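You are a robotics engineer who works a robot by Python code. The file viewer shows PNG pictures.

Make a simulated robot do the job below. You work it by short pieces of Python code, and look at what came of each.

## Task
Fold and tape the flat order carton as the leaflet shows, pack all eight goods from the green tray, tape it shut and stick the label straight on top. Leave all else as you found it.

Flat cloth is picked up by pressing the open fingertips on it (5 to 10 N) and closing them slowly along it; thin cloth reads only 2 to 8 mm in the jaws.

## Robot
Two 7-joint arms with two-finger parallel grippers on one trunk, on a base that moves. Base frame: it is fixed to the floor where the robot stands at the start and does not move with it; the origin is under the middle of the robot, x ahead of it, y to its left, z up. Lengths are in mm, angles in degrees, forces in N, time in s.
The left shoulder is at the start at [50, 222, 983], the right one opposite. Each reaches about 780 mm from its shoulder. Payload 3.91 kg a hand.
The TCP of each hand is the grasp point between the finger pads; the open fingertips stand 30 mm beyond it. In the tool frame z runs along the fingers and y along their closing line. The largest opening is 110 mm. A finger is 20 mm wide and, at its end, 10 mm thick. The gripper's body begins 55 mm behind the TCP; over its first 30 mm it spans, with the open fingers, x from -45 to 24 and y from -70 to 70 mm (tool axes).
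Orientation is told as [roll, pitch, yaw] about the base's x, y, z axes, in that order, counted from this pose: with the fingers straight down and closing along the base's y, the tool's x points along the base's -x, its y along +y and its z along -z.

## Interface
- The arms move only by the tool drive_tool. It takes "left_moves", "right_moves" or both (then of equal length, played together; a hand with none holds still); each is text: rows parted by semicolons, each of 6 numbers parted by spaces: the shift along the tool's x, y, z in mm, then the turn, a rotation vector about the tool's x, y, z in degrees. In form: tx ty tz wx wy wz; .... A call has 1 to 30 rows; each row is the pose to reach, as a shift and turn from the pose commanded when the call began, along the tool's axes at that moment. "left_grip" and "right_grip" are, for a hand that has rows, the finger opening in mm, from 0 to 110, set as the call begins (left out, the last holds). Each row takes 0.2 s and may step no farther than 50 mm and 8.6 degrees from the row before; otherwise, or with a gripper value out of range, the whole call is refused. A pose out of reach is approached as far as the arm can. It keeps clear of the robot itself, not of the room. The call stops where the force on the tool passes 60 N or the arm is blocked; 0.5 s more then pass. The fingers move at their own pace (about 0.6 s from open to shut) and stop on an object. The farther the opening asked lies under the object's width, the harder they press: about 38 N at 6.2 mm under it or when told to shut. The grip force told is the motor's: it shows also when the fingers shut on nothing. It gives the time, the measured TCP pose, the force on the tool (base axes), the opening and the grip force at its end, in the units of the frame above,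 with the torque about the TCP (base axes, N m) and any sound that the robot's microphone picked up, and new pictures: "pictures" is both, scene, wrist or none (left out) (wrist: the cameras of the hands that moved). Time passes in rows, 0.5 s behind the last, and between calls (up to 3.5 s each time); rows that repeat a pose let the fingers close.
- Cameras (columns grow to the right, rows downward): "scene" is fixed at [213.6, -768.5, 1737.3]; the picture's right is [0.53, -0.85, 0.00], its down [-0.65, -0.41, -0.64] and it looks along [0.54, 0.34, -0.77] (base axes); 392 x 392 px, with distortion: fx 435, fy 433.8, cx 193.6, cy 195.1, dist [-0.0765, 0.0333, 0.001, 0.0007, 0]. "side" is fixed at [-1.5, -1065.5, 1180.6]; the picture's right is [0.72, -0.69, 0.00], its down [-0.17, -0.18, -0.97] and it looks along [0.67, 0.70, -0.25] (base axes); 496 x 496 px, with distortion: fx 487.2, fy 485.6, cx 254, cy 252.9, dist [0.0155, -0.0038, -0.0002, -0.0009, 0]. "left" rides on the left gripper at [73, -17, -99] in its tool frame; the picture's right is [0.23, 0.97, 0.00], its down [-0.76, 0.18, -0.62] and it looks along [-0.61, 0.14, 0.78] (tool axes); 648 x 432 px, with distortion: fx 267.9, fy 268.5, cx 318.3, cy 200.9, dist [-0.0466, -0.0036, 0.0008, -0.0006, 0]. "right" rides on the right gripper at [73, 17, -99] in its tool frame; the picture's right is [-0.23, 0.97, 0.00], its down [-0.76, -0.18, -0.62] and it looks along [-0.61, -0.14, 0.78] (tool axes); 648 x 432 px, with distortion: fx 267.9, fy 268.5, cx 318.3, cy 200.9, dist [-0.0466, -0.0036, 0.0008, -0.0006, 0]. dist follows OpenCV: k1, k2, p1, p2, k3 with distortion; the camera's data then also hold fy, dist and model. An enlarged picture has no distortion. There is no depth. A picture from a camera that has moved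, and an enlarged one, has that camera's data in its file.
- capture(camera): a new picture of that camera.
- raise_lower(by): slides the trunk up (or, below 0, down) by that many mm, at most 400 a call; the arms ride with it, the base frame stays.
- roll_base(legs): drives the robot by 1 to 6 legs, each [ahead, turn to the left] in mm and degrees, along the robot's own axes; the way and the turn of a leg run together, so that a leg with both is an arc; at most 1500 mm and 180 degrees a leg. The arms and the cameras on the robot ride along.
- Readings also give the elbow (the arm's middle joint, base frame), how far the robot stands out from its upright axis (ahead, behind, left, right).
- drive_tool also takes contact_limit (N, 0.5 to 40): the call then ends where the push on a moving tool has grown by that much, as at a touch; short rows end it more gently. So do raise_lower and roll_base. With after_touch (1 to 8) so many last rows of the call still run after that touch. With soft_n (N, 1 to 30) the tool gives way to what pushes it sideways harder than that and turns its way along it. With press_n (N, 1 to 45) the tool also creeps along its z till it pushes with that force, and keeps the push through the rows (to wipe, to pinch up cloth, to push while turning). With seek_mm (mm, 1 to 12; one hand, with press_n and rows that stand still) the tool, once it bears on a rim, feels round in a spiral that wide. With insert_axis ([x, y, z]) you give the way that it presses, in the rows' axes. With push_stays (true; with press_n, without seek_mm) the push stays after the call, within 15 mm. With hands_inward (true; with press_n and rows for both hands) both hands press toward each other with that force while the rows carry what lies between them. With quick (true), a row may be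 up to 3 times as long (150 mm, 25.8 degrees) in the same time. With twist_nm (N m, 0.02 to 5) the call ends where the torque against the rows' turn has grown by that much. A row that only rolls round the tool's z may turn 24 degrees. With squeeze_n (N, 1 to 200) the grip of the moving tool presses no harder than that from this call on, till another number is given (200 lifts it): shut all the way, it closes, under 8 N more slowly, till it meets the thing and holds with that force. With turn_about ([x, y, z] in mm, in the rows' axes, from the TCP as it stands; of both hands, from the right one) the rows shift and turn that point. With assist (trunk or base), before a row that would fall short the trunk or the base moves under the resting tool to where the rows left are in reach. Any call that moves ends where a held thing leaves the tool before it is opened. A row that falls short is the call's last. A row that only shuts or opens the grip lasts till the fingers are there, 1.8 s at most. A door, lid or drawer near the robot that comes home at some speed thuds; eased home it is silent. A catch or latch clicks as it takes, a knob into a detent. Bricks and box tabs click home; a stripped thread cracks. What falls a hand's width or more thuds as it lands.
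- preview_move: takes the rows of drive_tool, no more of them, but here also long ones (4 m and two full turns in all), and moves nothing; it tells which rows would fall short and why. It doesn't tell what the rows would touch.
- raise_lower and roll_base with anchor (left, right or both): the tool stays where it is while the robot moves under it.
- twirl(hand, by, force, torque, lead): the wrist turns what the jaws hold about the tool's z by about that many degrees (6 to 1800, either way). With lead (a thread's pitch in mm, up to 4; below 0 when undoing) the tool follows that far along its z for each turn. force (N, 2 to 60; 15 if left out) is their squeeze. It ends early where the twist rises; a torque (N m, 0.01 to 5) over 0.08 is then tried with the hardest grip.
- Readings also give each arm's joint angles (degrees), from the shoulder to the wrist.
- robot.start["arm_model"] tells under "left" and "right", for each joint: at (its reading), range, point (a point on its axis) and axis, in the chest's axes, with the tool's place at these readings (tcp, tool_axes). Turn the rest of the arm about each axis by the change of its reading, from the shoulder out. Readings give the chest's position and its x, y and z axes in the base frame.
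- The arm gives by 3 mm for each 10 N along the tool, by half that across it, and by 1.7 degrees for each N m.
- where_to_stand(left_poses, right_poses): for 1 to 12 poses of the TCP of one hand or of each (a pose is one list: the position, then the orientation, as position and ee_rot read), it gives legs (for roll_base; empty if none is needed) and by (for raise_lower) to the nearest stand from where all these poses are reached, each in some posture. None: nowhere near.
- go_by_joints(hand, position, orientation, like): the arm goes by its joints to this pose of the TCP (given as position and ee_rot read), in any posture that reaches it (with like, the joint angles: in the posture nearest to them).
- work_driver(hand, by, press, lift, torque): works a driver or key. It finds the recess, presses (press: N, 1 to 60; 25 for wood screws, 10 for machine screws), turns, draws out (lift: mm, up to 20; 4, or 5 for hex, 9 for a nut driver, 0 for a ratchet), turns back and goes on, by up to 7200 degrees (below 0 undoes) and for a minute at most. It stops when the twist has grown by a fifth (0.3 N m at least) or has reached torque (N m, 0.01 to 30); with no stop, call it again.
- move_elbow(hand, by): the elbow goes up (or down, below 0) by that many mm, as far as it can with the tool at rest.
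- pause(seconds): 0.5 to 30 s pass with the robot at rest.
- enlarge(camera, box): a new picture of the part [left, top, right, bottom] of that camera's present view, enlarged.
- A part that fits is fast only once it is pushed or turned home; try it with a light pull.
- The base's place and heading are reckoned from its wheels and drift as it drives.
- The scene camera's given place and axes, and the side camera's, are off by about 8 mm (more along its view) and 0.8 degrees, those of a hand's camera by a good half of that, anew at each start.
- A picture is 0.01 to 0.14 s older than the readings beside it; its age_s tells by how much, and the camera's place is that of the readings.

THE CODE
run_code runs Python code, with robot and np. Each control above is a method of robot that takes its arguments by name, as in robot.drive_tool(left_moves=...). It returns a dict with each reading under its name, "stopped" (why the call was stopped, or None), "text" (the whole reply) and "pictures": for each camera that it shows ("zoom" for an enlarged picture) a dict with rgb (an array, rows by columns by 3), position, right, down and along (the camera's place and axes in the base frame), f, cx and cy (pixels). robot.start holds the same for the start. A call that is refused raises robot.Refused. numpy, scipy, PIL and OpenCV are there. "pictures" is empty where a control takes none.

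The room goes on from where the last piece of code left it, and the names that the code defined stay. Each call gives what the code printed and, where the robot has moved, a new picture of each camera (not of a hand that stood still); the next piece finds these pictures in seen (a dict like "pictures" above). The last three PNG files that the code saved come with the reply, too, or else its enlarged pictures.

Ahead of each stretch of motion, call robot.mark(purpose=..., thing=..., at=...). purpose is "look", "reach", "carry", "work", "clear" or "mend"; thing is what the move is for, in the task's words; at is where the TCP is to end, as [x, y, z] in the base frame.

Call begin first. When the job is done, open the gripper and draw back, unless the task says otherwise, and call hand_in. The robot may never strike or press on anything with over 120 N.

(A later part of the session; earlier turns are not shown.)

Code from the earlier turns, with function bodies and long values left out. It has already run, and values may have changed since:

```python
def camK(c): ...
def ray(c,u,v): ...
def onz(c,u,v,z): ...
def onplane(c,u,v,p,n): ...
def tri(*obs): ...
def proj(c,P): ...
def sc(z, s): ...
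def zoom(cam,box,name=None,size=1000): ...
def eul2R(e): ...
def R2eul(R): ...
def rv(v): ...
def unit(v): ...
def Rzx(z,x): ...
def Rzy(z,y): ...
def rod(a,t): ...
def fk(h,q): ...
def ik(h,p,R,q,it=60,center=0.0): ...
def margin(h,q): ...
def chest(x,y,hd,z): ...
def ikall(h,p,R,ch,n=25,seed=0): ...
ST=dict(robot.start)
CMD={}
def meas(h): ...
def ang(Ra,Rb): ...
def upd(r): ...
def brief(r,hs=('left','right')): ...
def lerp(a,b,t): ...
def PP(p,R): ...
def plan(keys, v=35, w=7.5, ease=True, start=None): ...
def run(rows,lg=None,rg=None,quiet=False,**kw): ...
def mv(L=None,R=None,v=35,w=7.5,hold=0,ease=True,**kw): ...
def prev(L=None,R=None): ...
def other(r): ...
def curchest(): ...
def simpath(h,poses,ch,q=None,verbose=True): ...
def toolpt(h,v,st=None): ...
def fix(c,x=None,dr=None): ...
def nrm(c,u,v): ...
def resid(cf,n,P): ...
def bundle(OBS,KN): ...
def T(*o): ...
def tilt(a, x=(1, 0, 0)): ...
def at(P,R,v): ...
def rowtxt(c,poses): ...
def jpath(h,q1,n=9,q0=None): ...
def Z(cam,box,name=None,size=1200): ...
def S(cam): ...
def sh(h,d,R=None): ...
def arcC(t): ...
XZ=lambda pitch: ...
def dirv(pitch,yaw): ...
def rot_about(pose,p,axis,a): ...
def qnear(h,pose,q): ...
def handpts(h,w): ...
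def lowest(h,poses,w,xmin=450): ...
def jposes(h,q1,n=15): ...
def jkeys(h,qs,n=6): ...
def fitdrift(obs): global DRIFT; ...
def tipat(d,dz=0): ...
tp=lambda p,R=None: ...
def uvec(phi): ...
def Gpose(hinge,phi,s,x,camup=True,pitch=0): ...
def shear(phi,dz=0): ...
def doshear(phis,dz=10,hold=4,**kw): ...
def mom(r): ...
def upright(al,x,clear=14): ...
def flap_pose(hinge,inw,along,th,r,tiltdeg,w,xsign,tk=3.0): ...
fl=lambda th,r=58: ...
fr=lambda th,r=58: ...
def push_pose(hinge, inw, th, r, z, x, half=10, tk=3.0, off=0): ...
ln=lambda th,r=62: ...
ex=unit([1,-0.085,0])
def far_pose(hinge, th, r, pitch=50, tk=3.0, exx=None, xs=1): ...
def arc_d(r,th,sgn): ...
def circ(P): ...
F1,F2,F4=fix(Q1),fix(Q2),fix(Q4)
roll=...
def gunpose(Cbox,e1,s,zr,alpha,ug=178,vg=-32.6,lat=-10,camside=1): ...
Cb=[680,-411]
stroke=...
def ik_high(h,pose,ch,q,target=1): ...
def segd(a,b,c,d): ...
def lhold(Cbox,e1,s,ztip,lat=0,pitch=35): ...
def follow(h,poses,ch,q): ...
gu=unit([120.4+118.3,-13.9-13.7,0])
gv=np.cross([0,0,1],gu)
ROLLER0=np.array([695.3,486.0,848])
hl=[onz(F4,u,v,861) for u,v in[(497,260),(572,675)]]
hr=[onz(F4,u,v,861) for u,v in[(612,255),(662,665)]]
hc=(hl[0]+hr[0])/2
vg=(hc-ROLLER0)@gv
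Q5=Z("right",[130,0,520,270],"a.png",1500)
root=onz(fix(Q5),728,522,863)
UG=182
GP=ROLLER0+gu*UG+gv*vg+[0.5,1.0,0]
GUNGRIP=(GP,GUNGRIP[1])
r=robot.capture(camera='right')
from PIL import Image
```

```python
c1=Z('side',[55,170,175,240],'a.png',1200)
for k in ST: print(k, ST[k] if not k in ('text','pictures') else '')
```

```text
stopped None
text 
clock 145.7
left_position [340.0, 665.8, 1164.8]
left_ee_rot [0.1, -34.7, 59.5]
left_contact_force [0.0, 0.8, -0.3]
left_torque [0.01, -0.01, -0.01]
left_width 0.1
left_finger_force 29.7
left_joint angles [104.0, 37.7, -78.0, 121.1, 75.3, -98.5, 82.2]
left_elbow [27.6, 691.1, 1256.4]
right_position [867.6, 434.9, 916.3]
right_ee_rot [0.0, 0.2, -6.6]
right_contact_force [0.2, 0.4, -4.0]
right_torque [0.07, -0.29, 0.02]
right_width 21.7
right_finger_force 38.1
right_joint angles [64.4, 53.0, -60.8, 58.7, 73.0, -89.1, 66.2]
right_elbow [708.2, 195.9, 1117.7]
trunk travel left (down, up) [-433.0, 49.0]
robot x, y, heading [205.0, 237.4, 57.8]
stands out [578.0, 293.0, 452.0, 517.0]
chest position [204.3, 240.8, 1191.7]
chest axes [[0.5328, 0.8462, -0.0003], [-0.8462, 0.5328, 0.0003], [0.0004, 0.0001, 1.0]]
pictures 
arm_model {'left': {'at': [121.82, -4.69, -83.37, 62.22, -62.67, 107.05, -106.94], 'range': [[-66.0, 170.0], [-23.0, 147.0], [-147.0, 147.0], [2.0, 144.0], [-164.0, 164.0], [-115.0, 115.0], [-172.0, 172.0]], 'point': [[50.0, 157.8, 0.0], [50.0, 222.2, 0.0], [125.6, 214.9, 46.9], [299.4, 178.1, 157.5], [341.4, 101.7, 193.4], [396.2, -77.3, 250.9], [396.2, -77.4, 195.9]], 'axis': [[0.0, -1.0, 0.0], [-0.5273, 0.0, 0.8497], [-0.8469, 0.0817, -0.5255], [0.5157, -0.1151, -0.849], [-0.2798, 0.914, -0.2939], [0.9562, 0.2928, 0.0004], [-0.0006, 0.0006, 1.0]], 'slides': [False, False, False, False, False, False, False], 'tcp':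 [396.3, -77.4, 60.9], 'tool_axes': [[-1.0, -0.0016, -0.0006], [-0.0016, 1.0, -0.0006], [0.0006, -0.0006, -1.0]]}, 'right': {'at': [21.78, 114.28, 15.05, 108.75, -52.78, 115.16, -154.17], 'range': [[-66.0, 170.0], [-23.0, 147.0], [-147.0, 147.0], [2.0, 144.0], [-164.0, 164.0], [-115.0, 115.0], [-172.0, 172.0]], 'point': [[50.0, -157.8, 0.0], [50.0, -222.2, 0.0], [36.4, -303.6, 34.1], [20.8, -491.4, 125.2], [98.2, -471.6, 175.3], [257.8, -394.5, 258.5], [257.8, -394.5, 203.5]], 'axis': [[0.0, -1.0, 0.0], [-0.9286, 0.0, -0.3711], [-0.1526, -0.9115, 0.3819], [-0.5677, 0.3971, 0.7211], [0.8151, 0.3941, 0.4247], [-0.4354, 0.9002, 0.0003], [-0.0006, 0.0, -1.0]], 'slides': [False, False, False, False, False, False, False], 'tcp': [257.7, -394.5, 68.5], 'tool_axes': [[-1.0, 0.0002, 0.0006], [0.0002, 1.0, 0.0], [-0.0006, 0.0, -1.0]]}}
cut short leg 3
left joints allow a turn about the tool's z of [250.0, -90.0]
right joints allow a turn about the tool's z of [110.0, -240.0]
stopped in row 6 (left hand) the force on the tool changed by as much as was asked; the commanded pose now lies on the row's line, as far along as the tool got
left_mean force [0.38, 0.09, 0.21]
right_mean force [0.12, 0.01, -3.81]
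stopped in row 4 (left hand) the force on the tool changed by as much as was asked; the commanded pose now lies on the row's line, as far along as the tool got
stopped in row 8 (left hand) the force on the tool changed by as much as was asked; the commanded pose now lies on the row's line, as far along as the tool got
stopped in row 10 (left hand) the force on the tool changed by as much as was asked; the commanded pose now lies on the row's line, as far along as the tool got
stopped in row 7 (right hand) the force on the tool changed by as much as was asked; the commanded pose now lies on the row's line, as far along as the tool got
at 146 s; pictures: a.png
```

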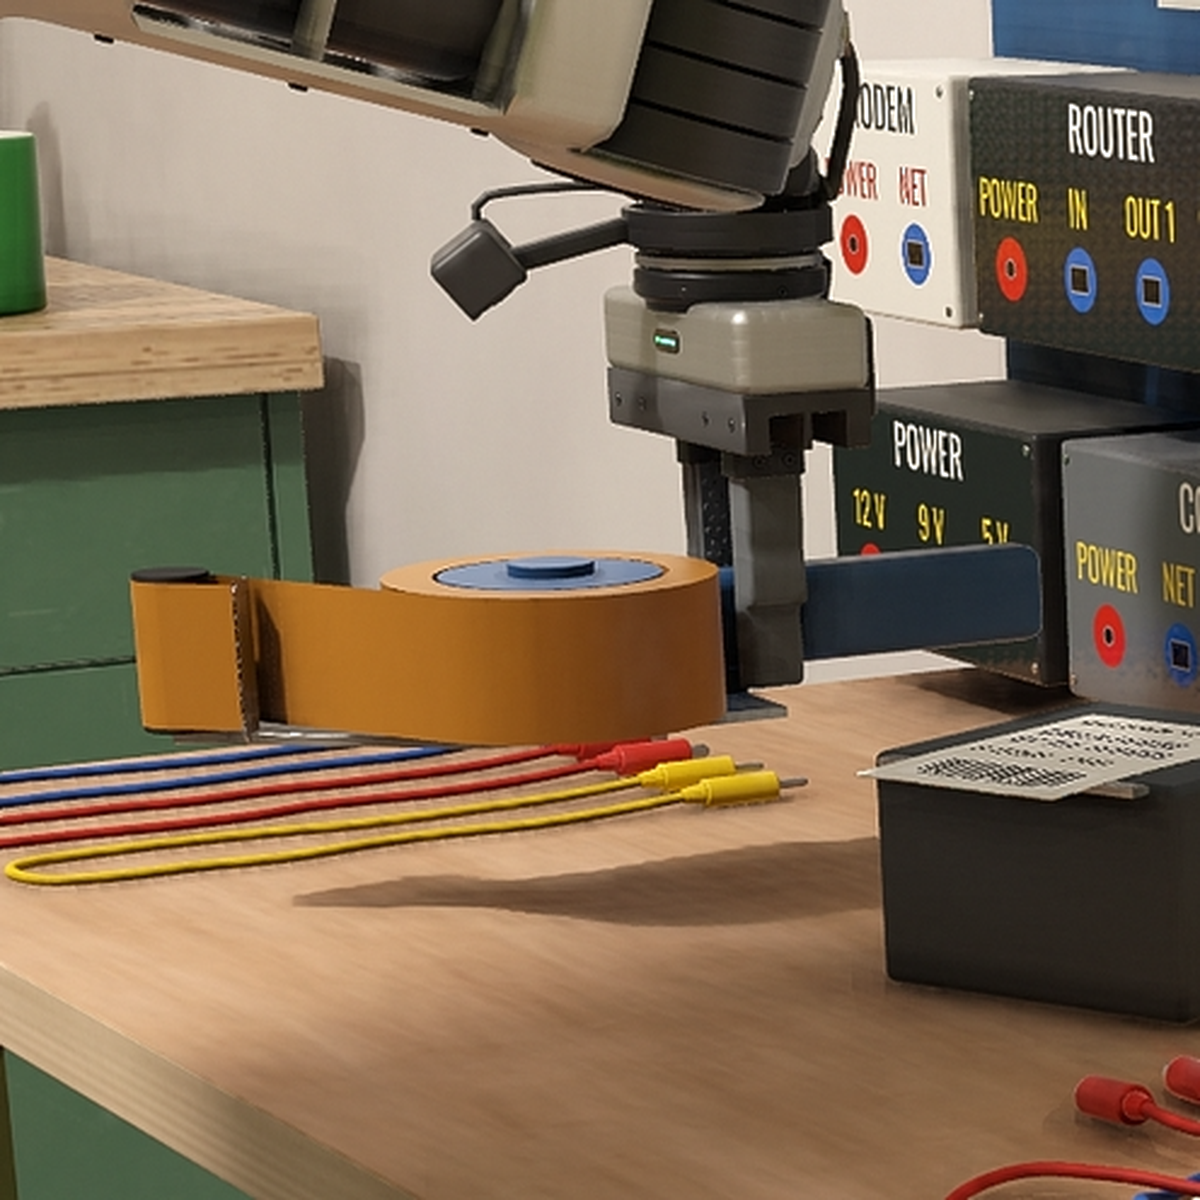

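```python
UG=182
def gunpts():
    # in tool axes of the right hand: x=-(u-UG), y: v, z: lateral (tape centre at +10)
    P=[]
    for a in np.linspace(0,2*np.pi,16,endpoint=False):
        for l in(-14,10,39):
            P.append((104.8+54.3*np.cos(a),-59.5+54.3*np.sin(a),l)); 
            if int(a*16/2/np.pi+.5)%2==0: P.append((12*np.cos(a),12*np.sin(a),l))
    for u in np.linspace(165,295,7):
        for v in(-43,-21.5):
            for l in(-6,26): P.append((u,v,l))
    for u in np.linspace(0,175,8):
        for v in(-60,-30,12): P.append((u,v if u>40 else max(v,-26),40))
    P=np.array(P,float)
    R=gunpose([0,0],[1,0,0],0,0,0,ug=UG,vg=-32.4)
    W=np.column_stack([P[:,2]-10,P[:,1],P[:,0]])
    return (W-R[0])@R[1]
GP=gunpts()
def segd(P,a,b):
    d=b-a;t=np.clip((P-a)@d/(d@d),0,1); return np.linalg.norm(P-a-t[:,None]*d,axis=1)
def dense(h,w):
    s=-1 if h=='left' else 1; P=[]
    for z in np.linspace(-55,30,6):
        for sx in(-10,10):
            for sy in(-1,1):
                for t in (0,10 if z>8 else 16): P.append([sx,sy*(w/2+t),z])
    for z in(-55,-80,-105):
        for x in(-25,0,25):
            for y in np.linspace(-1,1,7): P.append([x,y*max(60,w/2+16),z])
    for z in(-110,-135,-160,-190):
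        for a in np.linspace(0,2*np.pi,12,endpoint=False): P.append([43*np.cos(a),43*np.sin(a),z])
    for x in(51,73,97):
        for y in(-20,0,20):
            for z in(-95,-112,-130): P.append([x,s*17+y,z])
    return np.array(P,float)
from scipy.spatial.distance import cdist
def clear(ch,ql,qr,wl):
    c,C=ch; o={}
    for h,q,w in(('left',ql,wl),('right',qr,22)):
        p,R,P,_=fk(h,q); p=C@p+c;R=C@R;P=P@C.T+c
        o[h]=(p+dense(h,w)@R.T,P,p,R)
    G=o['right'][2]+GP@o['right'][3].T
    PL=o['left'][1];PR=o['right'][1]
    fr=np.linspace(PR[3],PR[5],10)
    return dict(gun_hand=cdist(G,o['left'][0]).min(),gun_fore=segd(G,PL[3],PL[5]).min()-48,gun_up=segd(G,PL[1],PL[3]).min()-55,
      hand_hand=cdist(o['right'][0],o['left'][0]).min(),hand_fore=min(segd(o['right'][0],PL[3],PL[5]).min()-48,segd(o['right'][0],PL[1],PL[3]).min()-55),fore_fore=min(segd(fr,PL[3],PL[5]).min(),segd(fr,PL[1],PL[3]).min())-100)
CH=chest(200,-120,-25,1160)
gp=lambda s,z,a,C_=None,e=None,lat=-10:gunpose(Cb if C_ is None else C_,ex if e is None else e,s,z,a,ug=UG,vg=-32.4,lat=lat)
poses=[gp(*k) for k in stroke]
for m,q,e in ikall('right',*poses[0],CH): print('R',m,q.round(),e.round())
for lat in(0,98):
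    for m,q,e in ikall('left',*lhold(Cb,ex,85,1024.5,lat),CH): print('L',lat,m,q.round(),e.round())
```

```text
R 39 [ 53.  54. -43. 105.  26. -27.  43.] [ 195. -620. 1059.]
R 32 [ 36.   9.   7. 105.  38. -56. -20.] [ 301. -468.  934.]
R 24 [ 114.   58. -123.  105.  -24.  -26.  126.] [ 193. -632. 1219.]
R 20 [  38.   -1.   15.  105. -144.   62.  151.] [ 329. -428.  936.]
R 7 [  56.   56.  -48.  105. -157.   26. -131.] [ 193. -624. 1070.]
R 7 [-59. 124.  47. 105. -29. -28. 136.] [ 198. -626. 1240.]
R 1 [129. -21. 146. 105. 156.  77.  48.] [ 399. -354. 1326.]
L 0 48 [ 76.  40. -72.  96. -81.  48. -22.] [ 627.  122. 1110.]
L 0 33 [  48.   17.  -25.   96. -111.   82.  -26.] [578.  39. 982.]
L 0 19 [ 43.   3. -10.  96.  56. -96. 147.] [543. -20. 958.]
L 0 16 [ 119.   33. -131.   96.  -11.   20.  -66.] [ 613.   97. 1273.]
L 0 14 [ 58.  31. -44.  96.  82. -66. 158.] [ 607.   89. 1033.]
L 0 2 [ 127.   25. -145.   96.   27.   22.  -96.] [ 596.   68. 1312.]
L 0 1 [-65. 145.  55.  96. 155. -22. 125.] [ 618.  106. 1256.]
L 98 54 [ 79.  31. -70.  67. -69.  56. -45.] [ 634.   72. 1117.]
L 98 35 [  61.   15.  -26.   67. -105.   80.  -43.] [ 605.   12. 1034.]
L 98 34 [ 68.  25. -47.  67.  93. -67. 138.] [ 624.   50. 1071.]
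L 98 23 [ 57.   2.  -5.  67.  54. -92. 131.] [ 580.  -41. 1016.]
L 98 19 [ 109.   26. -128.   67.   -5.   39.  -75.] [ 627.   56. 1239.]
L 98 8 [  60.  -15.   22.   67.   26. -104.  117.] [ 546. -111. 1030.]
L 98 1 [115. -22. 143.  67. -76. -79.  68.] [ 533. -141. 1266.]
at 146 s; pictures: none, as the robot has not moved
```

```python
def densify(poses,n=3):
    o=[poses[0]]
    for a,b in zip(poses[:-1],poses[1:]):
        for t in np.linspace(0,1,n+1)[1:]: o.append(lerp(a,b,t))
    return o
FR=follow('right',poses,CH,[53,54,-43,105,26,-27,43])
for k,f in zip(stroke,FR): print(k,f[0].round(),round(f[1],1),round(f[2]),f[4].round())
for lat,w,s_,pit in((0,76,85,35),(98,76,85,35),(70,0,85,35),(75,0,60,35),(75,0,85,25),(110,76,85,35)):
    FL=follow('left',[lhold(Cb,ex,s_,1024.5,lat,pit)]*3,CH,[68,25,-47,80,90,-67,140]); ql=FL[-1][0]
    print('lat',lat,w,s_,pit,ql.round(),round(FL[-1][1],1),FL[-1][4].round(),FL[-1][5].round())
    for k,f in zip(stroke,FR): print('   ',k,{a:round(b) for a,b in clear(CH,ql,f[0],w).items()})
```

```text
(-145, 965, 0) [ 52.  54. -43. 105.  26. -27.  43.] 0.0 39 [ 195. -619. 1058.]
(-145, 1030, 0) [ 65.  55. -47. 104.  37. -32.  39.] 0.0 40 [ 208. -628. 1095.]
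(-100, 1036, 10) [ 67.  47. -48. 112.  25. -46.  39.] 0.0 32 [ 247. -616. 1088.]
(-20, 1036, 15) [ 69.  34. -54. 117.  13. -61.  41.] 0.0 27 [ 308. -584. 1081.]
(60, 1036, 25) [ 75.  17. -64. 115.   2. -76.  39.] 0.0 29 [ 379. -524. 1093.]
(135, 1036, 50) [ 82.  -7. -80. 101.  -5. -86.  28.] 0.0 16 [ 438. -417. 1121.]
(145, 1020, 50) [ 79.  -8. -82.  99.  -8. -86.  29.] 0.0 15 [ 438. -408. 1109.]
(145, 972, 50) [ 71.  -8. -84.  98. -16. -83.  29.] 0.0 15 [ 428. -406. 1067.]
(145, 972, 32) [ 67.  -1. -74. 106. -15. -81.  37.] 0.0 22 [ 411. -439. 1049.]
lat 0 76 85 35 [ 56.  29. -41.  96.  80. -69. 158.] 0.0 [ 603.   82. 1023.] [ 702. -153. 1159.]
    (-145, 965, 0) {'gun_hand': 207, 'gun_fore': 346, 'gun_up': 573, 'hand_hand': 208, 'hand_fore': 335, 'fore_fore': 381}
    (-145, 1030, 0) {'gun_hand': 207, 'gun_fore': 346, 'gun_up': 570, 'hand_hand': 233, 'hand_fore': 335, 'fore_fore': 383}
    (-100, 1036, 10) {'gun_hand': 159, 'gun_fore': 274, 'gun_up': 526, 'hand_hand': 180, 'hand_fore': 264, 'fore_fore': 316}
    (-20, 1036, 15) {'gun_hand': 78, 'gun_fore': 181, 'gun_up': 447, 'hand_hand': 97, 'hand_fore': 172, 'fore_fore': 237}
    (60, 1036, 25) {'gun_hand': 9, 'gun_fore': 74, 'gun_up': 352, 'hand_hand': 14, 'hand_fore': 73, 'fore_fore': 157}
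    (135, 1036, 50) {'gun_hand': 3, 'gun_fore': -28, 'gun_up': 220, 'hand_hand': 6, 'hand_fore': -43, 'fore_fore': 89}
    (145, 1020, 50) {'gun_hand': 3, 'gun_fore': -38, 'gun_up': 203, 'hand_hand': 9, 'hand_fore': -43, 'fore_fore': 82}
    (145, 972, 50) {'gun_hand': 6, 'gun_fore': -39, 'gun_up': 170, 'hand_hand': 9, 'hand_fore': -27, 'fore_fore': 75}
    (145, 972, 32) {'gun_hand': 6, 'gun_fore': -21, 'gun_up': 239, 'hand_hand': 6, 'hand_fore': -19, 'fore_fore': 99}
lat 98 76 85 35 [ 68.  25. -47.  67.  93. -68. 138.] 0.0 [ 623.   50. 1070.] [ 800. -161. 1159.]
    (-145, 965, 0) {'gun_hand': 207, 'gun_fore': 351, 'gun_up': 546, 'hand_hand': 237, 'hand_fore': 363, 'fore_fore': 429}
    (-145, 1030, 0) {'gun_hand': 208, 'gun_fore': 350, 'gun_up': 538, 'hand_hand': 267, 'hand_fore': 364, 'fore_fore': 431}
    (-100, 1036, 10) {'gun_hand': 160, 'gun_fore': 280, 'gun_up': 488, 'hand_hand': 220, 'hand_fore': 298, 'fore_fore': 371}
    (-20, 1036, 15) {'gun_hand': 80, 'gun_fore': 189, 'gun_up': 400, 'hand_hand': 137, 'hand_fore': 213, 'fore_fore': 303}
    (60, 1036, 25) {'gun_hand': 21, 'gun_fore': 89, 'gun_up': 300, 'hand_hand': 76, 'hand_fore': 112, 'fore_fore': 230}
    (135, 1036, 50) {'gun_hand': 10, 'gun_fore': -12, 'gun_up': 161, 'hand_hand': 35, 'hand_fore': 5, 'fore_fore': 107}
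    (145, 1020, 50) {'gun_hand': 10, 'gun_fore': -16, 'gun_up': 143, 'hand_hand': 37, 'hand_fore': -7, 'fore_fore': 93}
    (145, 972, 50) {'gun_hand': 10, 'gun_fore': -23, 'gun_up': 110, 'hand_hand': 40, 'hand_fore': 0, 'fore_fore': 86}
    (145, 972, 32) {'gun_hand': 8, 'gun_fore': 16, 'gun_up': 190, 'hand_hand': 28, 'hand_fore': 23, 'fore_fore': 138}
lat 70 0 85 35 [ 66.  28. -48.  76.  91. -66. 144.] 0.0 [ 620.   67. 1061.] [ 772. -158. 1159.]
    (-145, 965, 0) {'gun_hand': 209, 'gun_fore': 347, 'gun_up': 561, 'hand_hand': 242, 'hand_fore': 352, 'fore_fore': 414}
    (-145, 1030, 0) {'gun_hand': 209, 'gun_fore': 346, 'gun_up': 555, 'hand_hand': 271, 'hand_fore': 353, 'fore_fore': 416}
    (-100, 1036, 10) {'gun_hand': 161, 'gun_fore': 275, 'gun_up': 506, 'hand_hand': 212, 'hand_fore': 286, 'fore_fore': 354}
    (-20, 1036, 15) {'gun_hand': 83, 'gun_fore': 182, 'gun_up': 419, 'hand_hand': 124, 'hand_fore': 202, 'fore_fore': 282}
    (60, 1036, 25) {'gun_hand': 29, 'gun_fore': 77, 'gun_up': 319, 'hand_hand': 49, 'hand_fore': 101, 'fore_fore': 213}
    (135, 1036, 50) {'gun_hand': 3, 'gun_fore': -27, 'gun_up': 179, 'hand_hand': 8, 'hand_fore': -10, 'fore_fore': 117}
    (145, 1020, 50) {'gun_hand': 3, 'gun_fore': -25, 'gun_up': 162, 'hand_hand': 13, 'hand_fore': -22, 'fore_fore': 103}
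    (145, 972, 50) {'gun_hand': 5, 'gun_fore': -35, 'gun_up': 129, 'hand_hand': 14, 'hand_fore': -8, 'fore_fore': 96}
    (145, 972, 32) {'gun_hand': 2, 'gun_fore': 5, 'gun_up': 209, 'hand_hand': 7, 'hand_fore': 6, 'fore_fore': 141}
lat 75 0 60 35 [ 67.  23. -48.  71.  89. -66. 143.] 0.0 [ 621.   41. 1064.] [ 775. -184. 1159.]
    (-145, 965, 0) {'gun_hand': 185, 'gun_fore': 323, 'gun_up': 536, 'hand_hand': 226, 'hand_fore': 331, 'fore_fore': 395}
    (-145, 1030, 0) {'gun_hand': 185, 'gun_fore': 322, 'gun_up': 529, 'hand_hand': 255, 'hand_fore': 332, 'fore_fore': 398}
    (-100, 1036, 10) {'gun_hand': 138, 'gun_fore': 251, 'gun_up': 481, 'hand_hand': 191, 'hand_fore': 265, 'fore_fore': 338}
    (-20, 1036, 15) {'gun_hand': 64, 'gun_fore': 159, 'gun_up': 394, 'hand_hand': 104, 'hand_fore': 184, 'fore_fore': 269}
    (60, 1036, 25) {'gun_hand': 9, 'gun_fore': 57, 'gun_up': 295, 'hand_hand': 53, 'hand_fore': 82, 'fore_fore': 203}
    (135, 1036, 50) {'gun_hand': 3, 'gun_fore': -40, 'gun_up': 161, 'hand_hand': 22, 'hand_fore': -18, 'fore_fore': 104}
    (145, 1020, 50) {'gun_hand': 6, 'gun_fore': -37, 'gun_up': 144, 'hand_hand': 19, 'hand_fore': -27, 'fore_fore': 89}
    (145, 972, 50) {'gun_hand': 7, 'gun_fore': -38, 'gun_up': 111, 'hand_hand': 21, 'hand_fore': -22, 'fore_fore': 81}
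    (145, 972, 32) {'gun_hand': 6, 'gun_fore': -8, 'gun_up': 185, 'hand_hand': 16, 'hand_fore': -7, 'fore_fore': 129}
lat 75 0 85 25 [ 58.  28. -41.  77.  95. -61. 137.] 0.0 [ 608.   75. 1032.] [ 779. -138. 1127.]
    (-145, 965, 0) {'gun_hand': 212, 'gun_fore': 368, 'gun_up': 566, 'hand_hand': 247, 'hand_fore': 374, 'fore_fore': 434}
    (-145, 1030, 0) {'gun_hand': 213, 'gun_fore': 368, 'gun_up': 562, 'hand_hand': 275, 'hand_fore': 378, 'fore_fore': 441}
    (-100, 1036, 10) {'gun_hand': 165, 'gun_fore': 302, 'gun_up': 518, 'hand_hand': 229, 'hand_fore': 311, 'fore_fore': 379}
    (-20, 1036, 15) {'gun_hand': 87, 'gun_fore': 211, 'gun_up': 436, 'hand_hand': 152, 'hand_fore': 229, 'fore_fore': 307}
    (60, 1036, 25) {'gun_hand': 36, 'gun_fore': 108, 'gun_up': 340, 'hand_hand': 64, 'hand_fore': 133, 'fore_fore': 235}
    (135, 1036, 50) {'gun_hand': 7, 'gun_fore': -7, 'gun_up': 208, 'hand_hand': 23, 'hand_fore': 16, 'fore_fore': 125}
    (145, 1020, 50) {'gun_hand': 6, 'gun_fore': -19, 'gun_up': 191, 'hand_hand': 19, 'hand_fore': 4, 'fore_fore': 111}
    (145, 972, 50) {'gun_hand': 6, 'gun_fore': -11, 'gun_up': 158, 'hand_hand': 13, 'hand_fore': -10, 'fore_fore': 102}
    (145, 972, 32) {'gun_hand': 5, 'gun_fore': 8, 'gun_up': 228, 'hand_hand': 19, 'hand_fore': 23, 'fore_fore': 153}
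lat 110 76 85 35 [ 70.  23. -47.  62.  93. -68. 135.] 0.0 [ 624.   41. 1075.] [ 812. -162. 1159.]
    (-145, 965, 0) {'gun_hand': 209, 'gun_fore': 353, 'gun_up': 537, 'hand_hand': 243, 'hand_fore': 368, 'fore_fore': 436}
    (-145, 1030, 0) {'gun_hand': 209, 'gun_fore': 353, 'gun_up': 530, 'hand_hand': 272, 'hand_fore': 368, 'fore_fore': 438}
    (-100, 1036, 10) {'gun_hand': 162, 'gun_fore': 283, 'gun_up': 478, 'hand_hand': 226, 'hand_fore': 304, 'fore_fore': 379}
    (-20, 1036, 15) {'gun_hand': 84, 'gun_fore': 192, 'gun_up': 391, 'hand_hand': 144, 'hand_fore': 217, 'fore_fore': 310}
    (60, 1036, 25) {'gun_hand': 32, 'gun_fore': 95, 'gun_up': 290, 'hand_hand': 88, 'hand_fore': 119, 'fore_fore': 234}
    (135, 1036, 50) {'gun_hand': 21, 'gun_fore': -7, 'gun_up': 152, 'hand_hand': 47, 'hand_fore': 10, 'fore_fore': 102}
    (145, 1020, 50) {'gun_hand': 21, 'gun_fore': -12, 'gun_up': 135, 'hand_hand': 48, 'hand_fore': -2, 'fore_fore': 88}
    (145, 972, 50) {'gun_hand': 21, 'gun_fore': -19, 'gun_up': 102, 'hand_hand': 51, 'hand_fore': 3, 'fore_fore': 80}
    (145, 972, 32) {'gun_hand': 20, 'gun_fore': 21, 'gun_up': 180, 'hand_hand': 37, 'hand_fore': 29, 'fore_fore': 132}
at 146 s; pictures: none, as the robot has not moved
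```

```python
def lhold2(Cbox,e1,s,ztip,lat=0,pitch=20,yaw=0):
    e1=np.array(e1,float); e2=np.cross([0,0,1],e1); p=np.radians(pitch); y=np.radians(yaw); up=np.array([0,0,1.])
    b=e2*np.cos(y)+e1*np.sin(y)   # from the tips back to the wrist
    z=-b*np.cos(p)-up*np.sin(p); m=-b*np.sin(p)+up*np.cos(p)
    tip=np.array([Cbox[0],Cbox[1],0])+e2*s+e1*lat+up*ztip+m*10
    return (tip-z*30,Rzx(z,m))
st2=[(-20,1036,12),(20,1036,14),(60,1036,18),(100,1036,30),(135,1036,52),(145,1020,52),(145,972,52),(145,972,32),(200,1000,32)]
for CHx in (chest(200,-120,-25,1160),chest(200,-100,-30,1160),chest(200,-80,-25,1160)):
  FR=follow('right',[gp(*k) for k in stroke[:3]+st2],CHx,[53,54,-43,105,26,-27,43])
  print(CHx[0],'right margins',[round(f[2]) for f in FR],[round(f[1]) for f in FR]); FR=FR[3:]
  for lat,s_,pit,yaw in((65,95,20,20),(65,95,15,25),(65,95,10,25),(65,95,20,30),(65,95,15,35),(65,95,30,30)):
    FL=follow('left',[lhold2(Cb,ex,s_,1024.5,lat,pit,yaw)]*3,CHx,[68,25,-47,60,90,-80,140]); ql=FL[-1][0]
    cl=[clear(CHx,ql,f[0],0) for f in FR]
    print(' ',lat,s_,pit,yaw,ql.round(),round(FL[-1][1],1),FL[-1][4].round(),FL[-1][5].round(),{a:round(min(c[a] for c in cl)) for a in cl[0]})
```

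```text
[ 200. -120. 1160.] right margins [39, 40, 32, 27, 26, 28, 31, 16, 14, 15, 22, 12] [0, 0, 0, 0, 0, 0, 0, 0, 0, 0, 0, 0]
  65 95 20 20 [ 63.  20. -35.  54. 108. -82. 110.] 0.0 [ 613.   31. 1045.] [ 838. -137. 1109.] {'gun_hand': 7, 'gun_fore': 7, 'gun_up': 112, 'hand_hand': 35, 'hand_fore': 11, 'fore_fore': 70}
  65 95 15 25 [ 65.  15. -32.  43. 110. -89. 101.] 0.0 [ 613.    9. 1053.] [ 857. -140. 1091.] {'gun_hand': 12, 'gun_fore': 3, 'gun_up': 95, 'hand_hand': 52, 'hand_fore': 13, 'fore_fore': 55}
  65 95 10 25 [ 63.  14. -27.  41. 111. -90.  99.] 0.0 [ 609.    4. 1045.] [ 860. -136. 1073.] {'gun_hand': 16, 'gun_fore': 4, 'gun_up': 99, 'hand_hand': 56, 'hand_fore': 16, 'fore_fore': 52}
  65 95 20 30 [ 72.  12. -36.  32. 109. -95.  96.] 0.0 [ 619.  -13. 1087.] [ 869. -155. 1109.] {'gun_hand': 17, 'gun_fore': -6, 'gun_up': 59, 'hand_hand': 53, 'hand_fore': -3, 'fore_fore': 39}
  65 95 15 35 [  83.    3.  -22.    3.   95. -105.   79.] 17.3 [ 613.  -57. 1142.] [ 879. -160. 1102.] {'gun_hand': 18, 'gun_fore': -43, 'gun_up': 27, 'hand_hand': 55, 'hand_fore': -32, 'fore_fore': 8}
  65 95 30 30 [ 76.  14. -45.  37. 108. -93. 101.] 0.0 [ 624.   -7. 1102.] [ 859. -170. 1143.] {'gun_hand': 13, 'gun_fore': -26, 'gun_up': 50, 'hand_hand': 44, 'hand_fore': -2, 'fore_fore': 44}
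[ 200. -100. 1160.] right margins [47, 48, 39, 33, 32, 32, 30, 15, 13, 13, 22, 11] [0, 0, 0, 0, 0, 0, 0, 0, 0, 0, 0, 0]
  65 95 20 20 [ 60.  25. -33.  60. 107. -80. 113.] 0.0 [ 625.   43. 1037.] [ 838. -137. 1109.] {'gun_hand': 7, 'gun_fore': 11, 'gun_up': 120, 'hand_hand': 35, 'hand_fore': 17, 'fore_fore': 81}
  65 95 15 25 [ 61.  21. -29.  50. 110. -87. 105.] 0.0 [ 624.   22. 1041.] [ 857. -140. 1091.] {'gun_hand': 12, 'gun_fore': 9, 'gun_up': 106, 'hand_hand': 52, 'hand_fore': 21, 'fore_fore': 69}
  65 95 10 25 [ 59.  19. -25.  48. 111. -88. 102.] 0.0 [ 619.   17. 1031.] [ 860. -136. 1073.] {'gun_hand': 16, 'gun_fore': 11, 'gun_up': 112, 'hand_hand': 56, 'hand_fore': 29, 'fore_fore': 66}
  65 95 20 30 [ 69.  19. -35.  41. 110. -92. 101.] 0.0 [ 632.    5. 1071.] [ 869. -155. 1109.] {'gun_hand': 17, 'gun_fore': 6, 'gun_up': 71, 'hand_hand': 53, 'hand_fore': 8, 'fore_fore': 57}
  65 95 15 35 [  75.   12.  -30.   19.  106. -102.   89.] 0.0 [ 629.  -33. 1100.] [ 887. -161. 1091.] {'gun_hand': 25, 'gun_fore': -9, 'gun_up': 36, 'hand_hand': 66, 'hand_fore': -8, 'fore_fore': 31}
  65 95 30 30 [ 73.  21. -44.  44. 109. -90. 105.] 0.0 [ 638.    9. 1090.] [ 859. -170. 1143.] {'gun_hand': 13, 'gun_fore': -13, 'gun_up': 58, 'hand_hand': 44, 'hand_fore': 5, 'fore_fore': 60}
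[ 200.  -80. 1160.] right margins [46, 47, 36, 29, 28, 27, 30, 23, 21, 22, 29, 19] [0, 0, 0, 0, 0, 0, 0, 0, 0, 0, 0, 0]
  65 95 20 20 [ 67.  13. -35.  46. 105. -81. 108.] 0.0 [ 612.   34. 1059.] [ 838. -137. 1109.] {'gun_hand': 7, 'gun_fore': 9, 'gun_up': 106, 'hand_hand': 35, 'hand_fore': 11, 'fore_fore': 83}
  65 95 15 25 [ 70.   8. -30.  31. 106. -89.  97.] 0.0 [ 610.    8. 1076.] [ 857. -140. 1091.] {'gun_hand': 12, 'gun_fore': 4, 'gun_up': 82, 'hand_hand': 52, 'hand_fore': 9, 'fore_fore': 62}
  65 95 10 25 [ 69.   7. -26.  28. 106. -90.  94.] 0.0 [ 607.    4. 1071.] [ 860. -136. 1073.] {'gun_hand': 16, 'gun_fore': 3, 'gun_up': 84, 'hand_hand': 56, 'hand_fore': 10, 'fore_fore': 59}
  65 95 20 30 [ 81.   1. -21.   8.  91. -96.  86.] 3.4 [ 607.  -28. 1133.] [ 866. -153. 1110.] {'gun_hand': 15, 'gun_fore': -31, 'gun_up': 41, 'hand_hand': 51, 'hand_fore': -15, 'fore_fore': 35}
  65 95 15 35 [  82.    0.  -27.    3.  101. -101.   81.] 24.7 [ 606.  -32. 1138.] [ 866. -148. 1095.] {'gun_hand': 6, 'gun_fore': -28, 'gun_up': 40, 'hand_hand': 46, 'hand_fore': -17, 'fore_fore': 31}
  65 95 30 30 [ 83.   2. -38.  15.  98. -95.  92.] 0.0 [ 608.  -27. 1138.] [ 859. -170. 1143.] {'gun_hand': 13, 'gun_fore': -42, 'gun_up': 40, 'hand_hand': 44, 'hand_fore': -20, 'fore_fore': 35}
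at 146 s; pictures: none, as the robot has not moved
```

```python
import itertools
st3=[(-145,965,0),(-145,1030,0),(-100,1036,10),(20,1036,14),(100,1036,30),(135,1036,52),(145,972,52),(145,972,32),(190,990,32)]
res=[]
for x,y,hd in ((240,-120,-35),(240,-170,-35),(220,-120,-45),(220,-170,-45),(220,-70,-45),(205,-120,-55),(205,-170,-55),(270,-150,-25),(270,-100,-25)):
  CHx=chest(x,y,hd,1160)
  FR=follow('right',[gp(*k) for k in st3],CHx,[53,54,-43,105,26,-27,43])
  print((x,y,hd),'right margins',[round(f[2]) for f in FR],max(round(f[1]) for f in FR),FR[0][0].round(),FR[6][0].round()); FR=FR[3:]
  F1=follow('left',[lhold2(Cb,ex,95,1024.5,0,20,0)]*3,CHx,[56,29,-41,96,80,-69,158])[-1]; print('    first',F1[0].round(),round(F1[1],1),F1[4].round())
  for lat,s_,pit,yaw in((68,95,15,15),(68,95,15,25),(68,95,15,32)):
    FL=follow('left',[lhold2(Cb,ex,s_,1024.5,lat,pit,yaw)]*3,CHx,F1[0]); ql=FL[-1][0]
    cl=[clear(CHx,ql,f[0],0) for f in FR]
    print('   ',lat,s_,pit,yaw,ql.round(),round(FL[-1][1],1),FL[-1][4].round(),[round(min(c[a] for c in cl)) for a in cl[0]])
```

```text
(240, -120, -35) right margins [41, 41, 33, 26, 24, 9, 7, 16, 7] 0 [ 58.  46. -50. 103.  30. -25.  38.] [ 74. -16. -90. 100. -14. -84.  31.]
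    first [ 24.  31. -10. 118.  76. -66. 155.] 0.0 [596.  88. 934.]
    68 95 15 15 [ 39.  34. -18.  87. 105. -72. 124.] 0.0 [644.  68. 980.] [2, 19, 156, 37, 34, 72]
    68 95 15 25 [ 47.  33. -23.  75. 112. -81. 115.] 0.0 [ 660.   46. 1000.] [15, 27, 130, 54, 44, 65]
    68 95 15 32 [ 53.  31. -27.  66. 116. -88. 109.] 0.0 [ 670.   28. 1018.] [26, 27, 108, 64, 43, 58]
(240, -170, -35) right margins [33, 34, 28, 26, 16, 1, 1, 6, 1] 33 [ 54.  41. -47. 111.  21. -35.  43.] [ 62. -22. -85.  94. -24. -84.  21.]
    first [ 24.  62. -23. 123.  98. -41. 152.] 0.0 [ 620.  151. 1034.]
    68 95 15 15 [ 34.  44. -17.  91. 114. -70. 121.] 0.0 [639.  70. 991.] [4, 35, 161, 21, 45, 54]
    68 95 15 25 [ 42.  41. -21.  80. 118. -82. 114.] 0.0 [ 655.   42. 1002.] [18, 42, 139, 42, 52, 47]
    68 95 15 32 [ 48.  39. -26.  72. 122. -89. 109.] 0.0 [ 667.   23. 1016.] [26, 42, 118, 54, 45, 41]
(220, -120, -45) right margins [52, 52, 46, 31, 14, 1, 1, 7, 1] 50 [ 68.  29. -60.  88.  36. -20.  32.] [ 85. -22. -98.  91.  -5. -77.  43.]
    first [ 17.  71. -19. 122.  99. -32. 155.] 0.0 [ 645.  166. 1069.]
    68 95 15 15 [ 28.  49.  -9.  91. 114. -68. 122.] 0.0 [648.  79. 994.] [2, 47, 163, 22, 55, 74]
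    68 95 15 25 [ 37.  46. -13.  80. 117. -80. 115.] 0.0 [ 661.   49. 1002.] [16, 57, 140, 37, 65, 69]
    68 95 15 32 [ 44.  44. -18.  71. 120. -88. 109.] 0.0 [ 672.   29. 1016.] [27, 57, 120, 48, 66, 63]
(220, -170, -45) right margins [47, 47, 41, 24, 6, 1, 1, 1, 1] 155 [ 63.  24. -56.  96.  25. -29.  37.] [ 75. -22. -95.  90. -14. -85.  31.]
    first [-19.  76.  16. 125. 114. -31. 140.] 0.0 [ 615.  160. 1091.]
    68 95 15 15 [ 18.  52.   2.  94. 118. -71. 120.] 0.0 [633.  65. 994.] [8, 59, 196, 13, 85, 76]
    68 95 15 25 [ 28.  51.  -6.  84. 122. -83. 113.] 0.0 [ 651.   38. 1003.] [13, 71, 173, 27, 80, 73]
    68 95 15 32 [ 36.  50. -13.  76. 125. -90. 108.] 0.0 [ 664.   20. 1016.] [23, 74, 153, 37, 76, 70]
(220, -70, -45) right margins [55, 55, 50, 37, 21, 7, 6, 14, 7] 0 [ 78.  32. -73.  78.  54.  -9.  24.] [ 75. -17. -90.  94. -12. -70.  33.]
    first [ 21.  29.   0. 117.  71. -70. 155.] 0.0 [592.  75. 923.]
    68 95 15 15 [ 35.  37.  -9.  86. 102. -72. 125.] 0.0 [647.  69. 976.] [2, 20, 159, 37, 35, 85]
    68 95 15 25 [ 43.  37. -15.  74. 110. -81. 116.] 0.0 [663.  49. 998.] [15, 29, 133, 54, 45, 77]
    68 95 15 32 [ 50.  36. -20.  64. 114. -88. 109.] 0.0 [ 673.   31. 1017.] [26, 29, 110, 64, 45, 71]
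(205, -120, -55) right margins [35, 36, 31, 18, 4, 1, 1, 1, 1] 159 [ 78.  12. -73.  70.  47. -11.  27.] [ 65. -22. -86.  87. -19. -68.  22.]
    first [-19.  58.  28. 125.  96. -46. 151.] 0.0 [ 608.  140. 1013.]
    68 95 15 15 [  8.  53.  15.  94. 115. -71. 122.] 0.0 [638.  68. 989.] [8, 77, 205, 24, 105, 94]
    68 95 15 25 [ 19.  53.   8.  84. 120. -82. 114.] 0.0 [ 656.   42. 1000.] [16, 91, 184, 39, 99, 92]
    68 95 15 32 [ 27.  54.  -0.  76. 123. -89. 109.] 0.0 [ 669.   24. 1013.] [27, 94, 167, 49, 95, 89]
(205, -170, -55) right margins [32, 33, 27, 14, 1, 1, 1, 1, 1] 255 [ 71.   9. -64.  80.  30. -21.  34.] [ 66. -22. -95.  88. -23. -74.  26.]
    first [-22.  46.  41. 127.  99. -61. 145.] 0.0 [562.  94. 970.]
    68 95 15 15 [ -2.  52.  28.  97. 118. -76. 120.] 0.0 [620.  45. 984.] [25, 93, 196, 57, 101, 81]
    68 95 15 25 [  8.  55.  19.  87. 123. -86. 113.] 0.0 [ 643.   26. 1001.] [34, 103, 177, 58, 98, 81]
    68 95 15 32 [ 16.  58.  10.  79. 127. -92. 108.] 0.0 [ 658.   12. 1015.] [34, 104, 162, 58, 95, 81]
(270, -150, -25) right margins [21, 22, 14, 11, 18, 11, 11, 18, 8] 0 [ 39.  64. -33. 123.  20. -32.  54.] [ 69. -12. -89. 108. -20. -98.  26.]
    first [ 28.  25. -18. 119.  75. -69. 155.] 0.0 [589.  78. 927.]
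    68 95 15 15 [ 44.  28. -27.  87. 105. -72. 124.] 0.0 [644.  68. 979.] [2, 19, 155, 37, 34, 70]
    68 95 15 25 [ 50.  26. -30.  76. 113. -81. 115.] 0.0 [ 660.   47. 1000.] [15, 27, 130, 54, 44, 63]
    68 95 15 32 [ 56.  24. -34.  66. 117. -88. 109.] 0.0 [ 671.   29. 1018.] [26, 27, 108, 64, 44, 56]
(270, -100, -25) right margins [29, 30, 20, 11, 16, 17, 20, 20, 17] 0 [ 42.  69. -35. 115.  27. -21.  50.] [ 67.  -3. -86. 115. -20. -95.  24.]
    first [ 30.  10. -17. 113.  64. -76. 152.] 0.0 [575.  54. 914.]
    68 95 15 15 [ 47.  20. -28.  81.  99. -71. 125.] 0.0 [647.  72. 980.] [2, 20, 162, 37, 35, 104]
    68 95 15 25 [ 54.  18. -32.  68. 108. -80. 114.] 0.0 [ 663.   52. 1006.] [15, 29, 134, 54, 45, 96]
    68 95 15 32 [ 59.  15. -34.  58. 112. -87. 107.] 0.0 [ 672.   33. 1027.] [26, 28, 107, 64, 43, 87]
at 146 s; pictures: none, as the robot has not moved
```

```python
CH=chest(265,-100,-27,1175)
FR=follow('right',[gp(*k) for k in [(-215,1120,0)]+st3],CH,[53,54,-43,105,26,-27,43])
for f in FR: print(f[0].round(),round(f[1],1),round(f[2]),f[4].round())
F1=follow('left',[lhold2(Cb,ex,95,1110,0,18,15)]*3+[lhold2(Cb,ex,95,1024.5,0,18,15),lhold2(Cb,ex,95,1024.5,68,18,30)],CH,[56,29,-41,96,80,-69,158])
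for f in F1[2:]: print('L',f[0].round(),round(f[1],1),round(f[2]),f[4].round())
for k,f in zip(st3,FR[1:]): print(k,[round(v) for v in clear(CH,F1[3][0],f[0],76).values()],[round(v) for v in clear(CH,F1[4][0],f[0],0).values()])
# carrying pose, in the chest frame of the taping stand
p,R=gp(-215,1125,0,lat=-70); c,C=chest(265,-100,-27,1191); pc,Rc=C.T@(p-c),C.T@R; print(pc)
c0,C0=curchest(); CARRY=(C0@pc+c0,C0@Rc); print(CARRY[0],R2eul(CARRY[1]))
CMD['right']=meas('right')
k1=sh('right',[-25,0,70])
rows=plan({'right':[k1,CARRY]},v=40,w=8)['right']
F=follow('right',rows,curchest(),ST['right_joint angles'])
for (p,R),f in zip(rows,F):
    G=p+GP@R.T; print(p.round(),f[0].round(),round(f[1],1),'gun zmin',G[:,2].min().round(),'zmax',G[:,2].max().round(),'xmax',G[:,0].max().round(),f[4].round())
prev(R=[k1,CARRY])
```

```text
[ 83.  67. -56.  95.  80. -28.   9.] 0.0 49 [ 204. -619. 1170.]
[ 47.  66. -44. 112.  21. -20.  54.] 0.0 32 [ 184. -607. 1095.]
[ 64.  68. -52. 112.  37. -24.  47.] 0.0 32 [ 192. -615. 1132.]
[ 65.  60. -51. 122.  25. -40.  47.] 0.0 22 [ 230. -613. 1119.]
[ 69.  38. -57. 131.  11. -68.  49.] 0.0 13 [ 338. -578. 1098.]
[ 76.  14. -71. 126.  -1. -88.  40.] 0.0 18 [ 440. -498. 1112.]
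[ 78.  -3. -83. 115.  -8. -95.  26.] 0.0 20 [ 484. -419. 1118.]
[ 64.  -4. -86. 112. -23. -91.  24.] 0.0 19 [ 464. -405. 1046.]
[ 56.   3. -73. 121. -22. -85.  30.] 0.0 23 [ 435. -431. 1015.]
[ 57.  -7. -73. 115. -24. -89.  27.] 0.0 16 [ 456. -384. 1021.]
L [ 57.  35. -41. 102. 105. -59. 145.] 0.0 27 [ 677.  117. 1049.]
L [ 46.  35. -43. 100. 104. -54. 134.] 0.0 38 [ 653.  131. 1011.]
L [ 59.  22. -40.  62. 115. -82. 108.] 0.0 33 [ 677.   50. 1043.]
(-145, 965, 0) [210, 380, 610, 232, 381, 437] [222, 382, 541, 257, 409, 486]
(-145, 1030, 0) [210, 380, 602, 258, 389, 446] [222, 382, 537, 283, 416, 494]
(-100, 1036, 10) [162, 317, 555, 204, 321, 384] [174, 324, 487, 234, 352, 440]
(20, 1036, 14) [44, 191, 436, 109, 205, 283] [64, 212, 363, 155, 241, 337]
(100, 1036, 30) [8, 77, 325, 26, 103, 205] [28, 124, 249, 92, 150, 208]
(135, 1036, 52) [6, -6, 212, 23, 19, 128] [27, 55, 155, 84, 78, 108]
(145, 972, 52) [2, -12, 171, 5, -16, 119] [21, 32, 103, 62, 42, 92]
(145, 972, 32) [6, 5, 257, 7, 29, 167] [23, 68, 179, 57, 91, 147]
(190, 990, 32) [4, -19, 233, 17, 9, 127] [22, 45, 146, 81, 70, 105]
[ 539.4 -344.2  116. ]
solution.py:74: UserWarning: Gimbal lock detected. Setting third angle to zero since it is not possible to uniquely determine all angles.
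[ 783.   513.8 1307.7] [ 79.9 -90.    0. ]
[861. 435. 935.] [ 69.  55. -67.  62.  77. -89.  69.] 0.0 gun zmin 895.0 zmax 949.0 xmax 975.0 [ 710.  189. 1133.]
[848. 435. 972.] [ 76.  58. -74.  68.  82. -92.  73.] 0.0 gun zmin 932.0 zmax 986.0 xmax 961.0 [ 715.  179. 1156.]
[840. 438. 999.] [ 82.  61. -78.  75.  83. -90.  75.] 0.0 gun zmin 951.0 zmax 1012.0 xmax 955.0 [ 717.  165. 1173.]
[ 836.  443. 1020.] [ 85.  64. -80.  82.  81. -87.  74.] 0.0 gun zmin 957.0 zmax 1043.0 xmax 952.0 [ 717.  150. 1182.]
[ 832.  448. 1042.] [ 87.  67. -79.  88.  79. -84.  73.] 0.0 gun zmin 963.0 zmax 1075.0 xmax 949.0 [ 716.  136. 1187.]
[ 828.  454. 1063.] [ 88.  70. -78.  93.  76. -81.  72.] 0.0 gun zmin 970.0 zmax 1107.0 xmax 944.0 [ 714.  123. 1190.]
[ 824.  459. 1084.] [ 88.  72. -76.  98.  73. -78.  70.] 0.0 gun zmin 976.0 zmax 1139.0 xmax 937.0 [ 713.  112. 1192.]
[ 820.  464. 1105.] [ 88.  74. -74. 102.  71. -74.  68.] 0.0 gun zmin 983.0 zmax 1170.0 xmax 929.0 [ 711.  102. 1193.]
[ 817.  469. 1127.] [ 87.  76. -72. 105.  69. -71.  65.] 0.0 gun zmin 992.0 zmax 1201.0 xmax 920.0 [ 708.   92. 1193.]
[ 813.  475. 1148.] [ 86.  77. -69. 108.  67. -66.  62.] 0.0 gun zmin 1001.0 zmax 1232.0 xmax 909.0 [ 706.   83. 1193.]
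[ 809.  480. 1169.] [ 85.  79. -67. 110.  66. -61.  58.] 0.0 gun zmin 1011.0 zmax 1261.0 xmax 897.0 [ 704.   76. 1193.]
[ 805.  485. 1191.] [ 84.  80. -65. 111.  65. -56.  54.] 0.0 gun zmin 1022.0 zmax 1289.0 xmax 883.0 [ 702.   69. 1193.]
[ 801.  490. 1212.] [ 83.  81. -63. 112.  65. -50.  50.] 0.0 gun zmin 1035.0 zmax 1316.0 xmax 869.0 [ 700.   64. 1193.]
[ 797.  495. 1233.] [ 82.  82. -61. 112.  66. -44.  44.] 0.0 gun zmin 1049.0 zmax 1342.0 xmax 859.0 [ 698.   60. 1193.]
[ 793.  501. 1254.] [ 81.  82. -59. 111.  68. -38.  38.] 0.0 gun zmin 1065.0 zmax 1366.0 xmax 863.0 [ 698.   59. 1193.]
[ 789.  506. 1276.] [ 80.  82. -58. 109.  72. -31.  29.] 0.0 gun zmin 1083.0 zmax 1389.0 xmax 866.0 [ 698.   60. 1192.]
[ 785.  511. 1297.] [ 80.  81. -57. 107.  80. -26.  16.] 0.0 gun zmin 1103.0 zmax 1411.0 xmax 869.0 [ 700.   64. 1191.]
[ 783.  514. 1308.] [ 79.  80. -55. 106.  86. -24.   8.] 0.0 gun zmin 1114.0 zmax 1421.0 xmax 870.0 [ 701.   68. 1190.]
every row is in reach
at 146 s; pictures: scene, side
```

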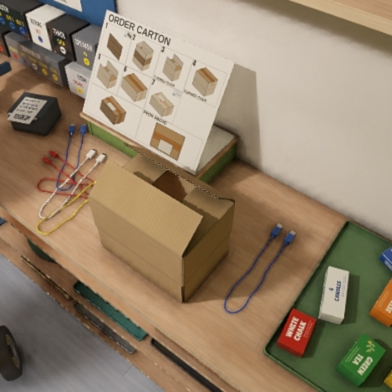

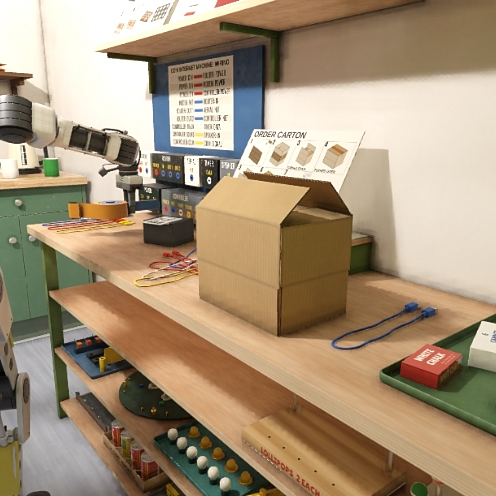

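```python
import warnings; warnings.filterwarnings('ignore')
p,R=gp(-205,1120,0,lat=-130); c,C=chest(265,-100,-27,1191); pc,Rc=C.T@(p-c),C.T@R; print(pc)
c0,C0=curchest(); CARRY=(C0@pc+c0,C0@Rc); print(CARRY[0])
F=follow('right',plan({'right':[k1,CARRY]},v=40,w=8)['right'],curchest(),ST['right_joint angles']); print([round(f[2]) for f in F],F[-1][0].round())
robot.mark(purpose='carry',thing='tape gun',at=CARRY[0].round().tolist())
r=mv(R=[k1,CARRY],v=40,w=8)
```

```text
[ 480.  -357.6  111. ]
[ 762.7  456.4 1302.7]
[26, 23, 25, 28, 31, 34, 37, 37, 33, 30, 28, 26, 25, 24, 25, 26, 27, 28] [ 79.  94. -57. 116.  96. -20.   5.]
t=150.0 stop=None
 r p[763.0, 454.2, 1302.8] e[90.1, -89.6, -9.9] F[-0.5, -0.3, -4.6] T[-0.03, 0.06, 0.02] w21.7 g38.1 q[69, 95, -47, 116, 98, -19, 3]
  right joints allow a turn about the tool's z of: [170.0, -170.0]
at 150 s; pictures: scene, right, side
```

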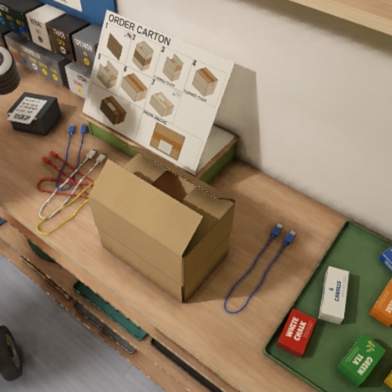

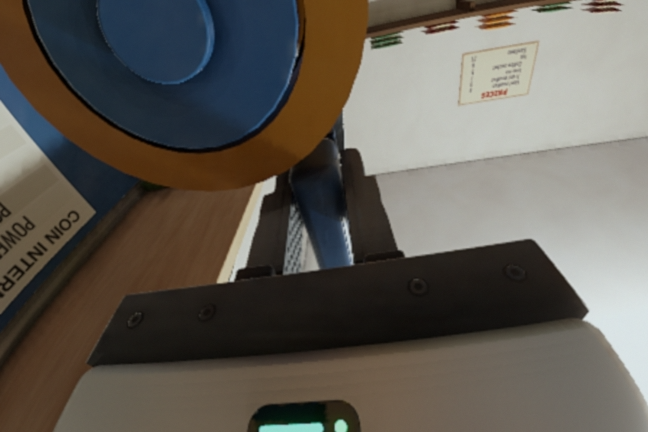

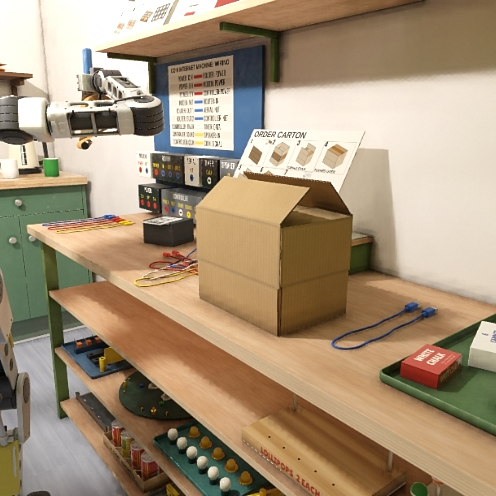

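```python
print(ST['robot x, y, heading'],ST['right_elbow'])
robot.mark(purpose='carry',thing='tape gun',at=gp(-205,1120,0,lat=-130)[0].round().tolist())
r=other(robot.roll_base(legs=[[-274,0],[0,-84.8],[248,0]]))
```

```text
[205.0, 237.4, 57.8] [671.4, 1.7, 1205.2]
t=157.3 stop=None
 l p[712.8, -214.1, 1163.5] e[0.2, -34.7, -26.4] F[0.7, 0.6, 0.0] T[-0.02, -0.02, -0.01] w0.1 g29.3 q[104, 38, -78, 121, 76, -99, 82]
 r p[530.0, -651.1, 1303.6] e[3.8, -89.8, -9.5] F[0.4, -0.7, -5.4] T[0.07, 0.04, -0.01] w21.7 g38.3 q[69, 94, -47, 115, 98, -20, 3]
base [275.5, -107.9, -28.5] chest [278.0, -108.1, 1190.3] out [515.0, 293.0, 452.0, 580.0]
at 157 s; pictures: scene, right, left, side
```

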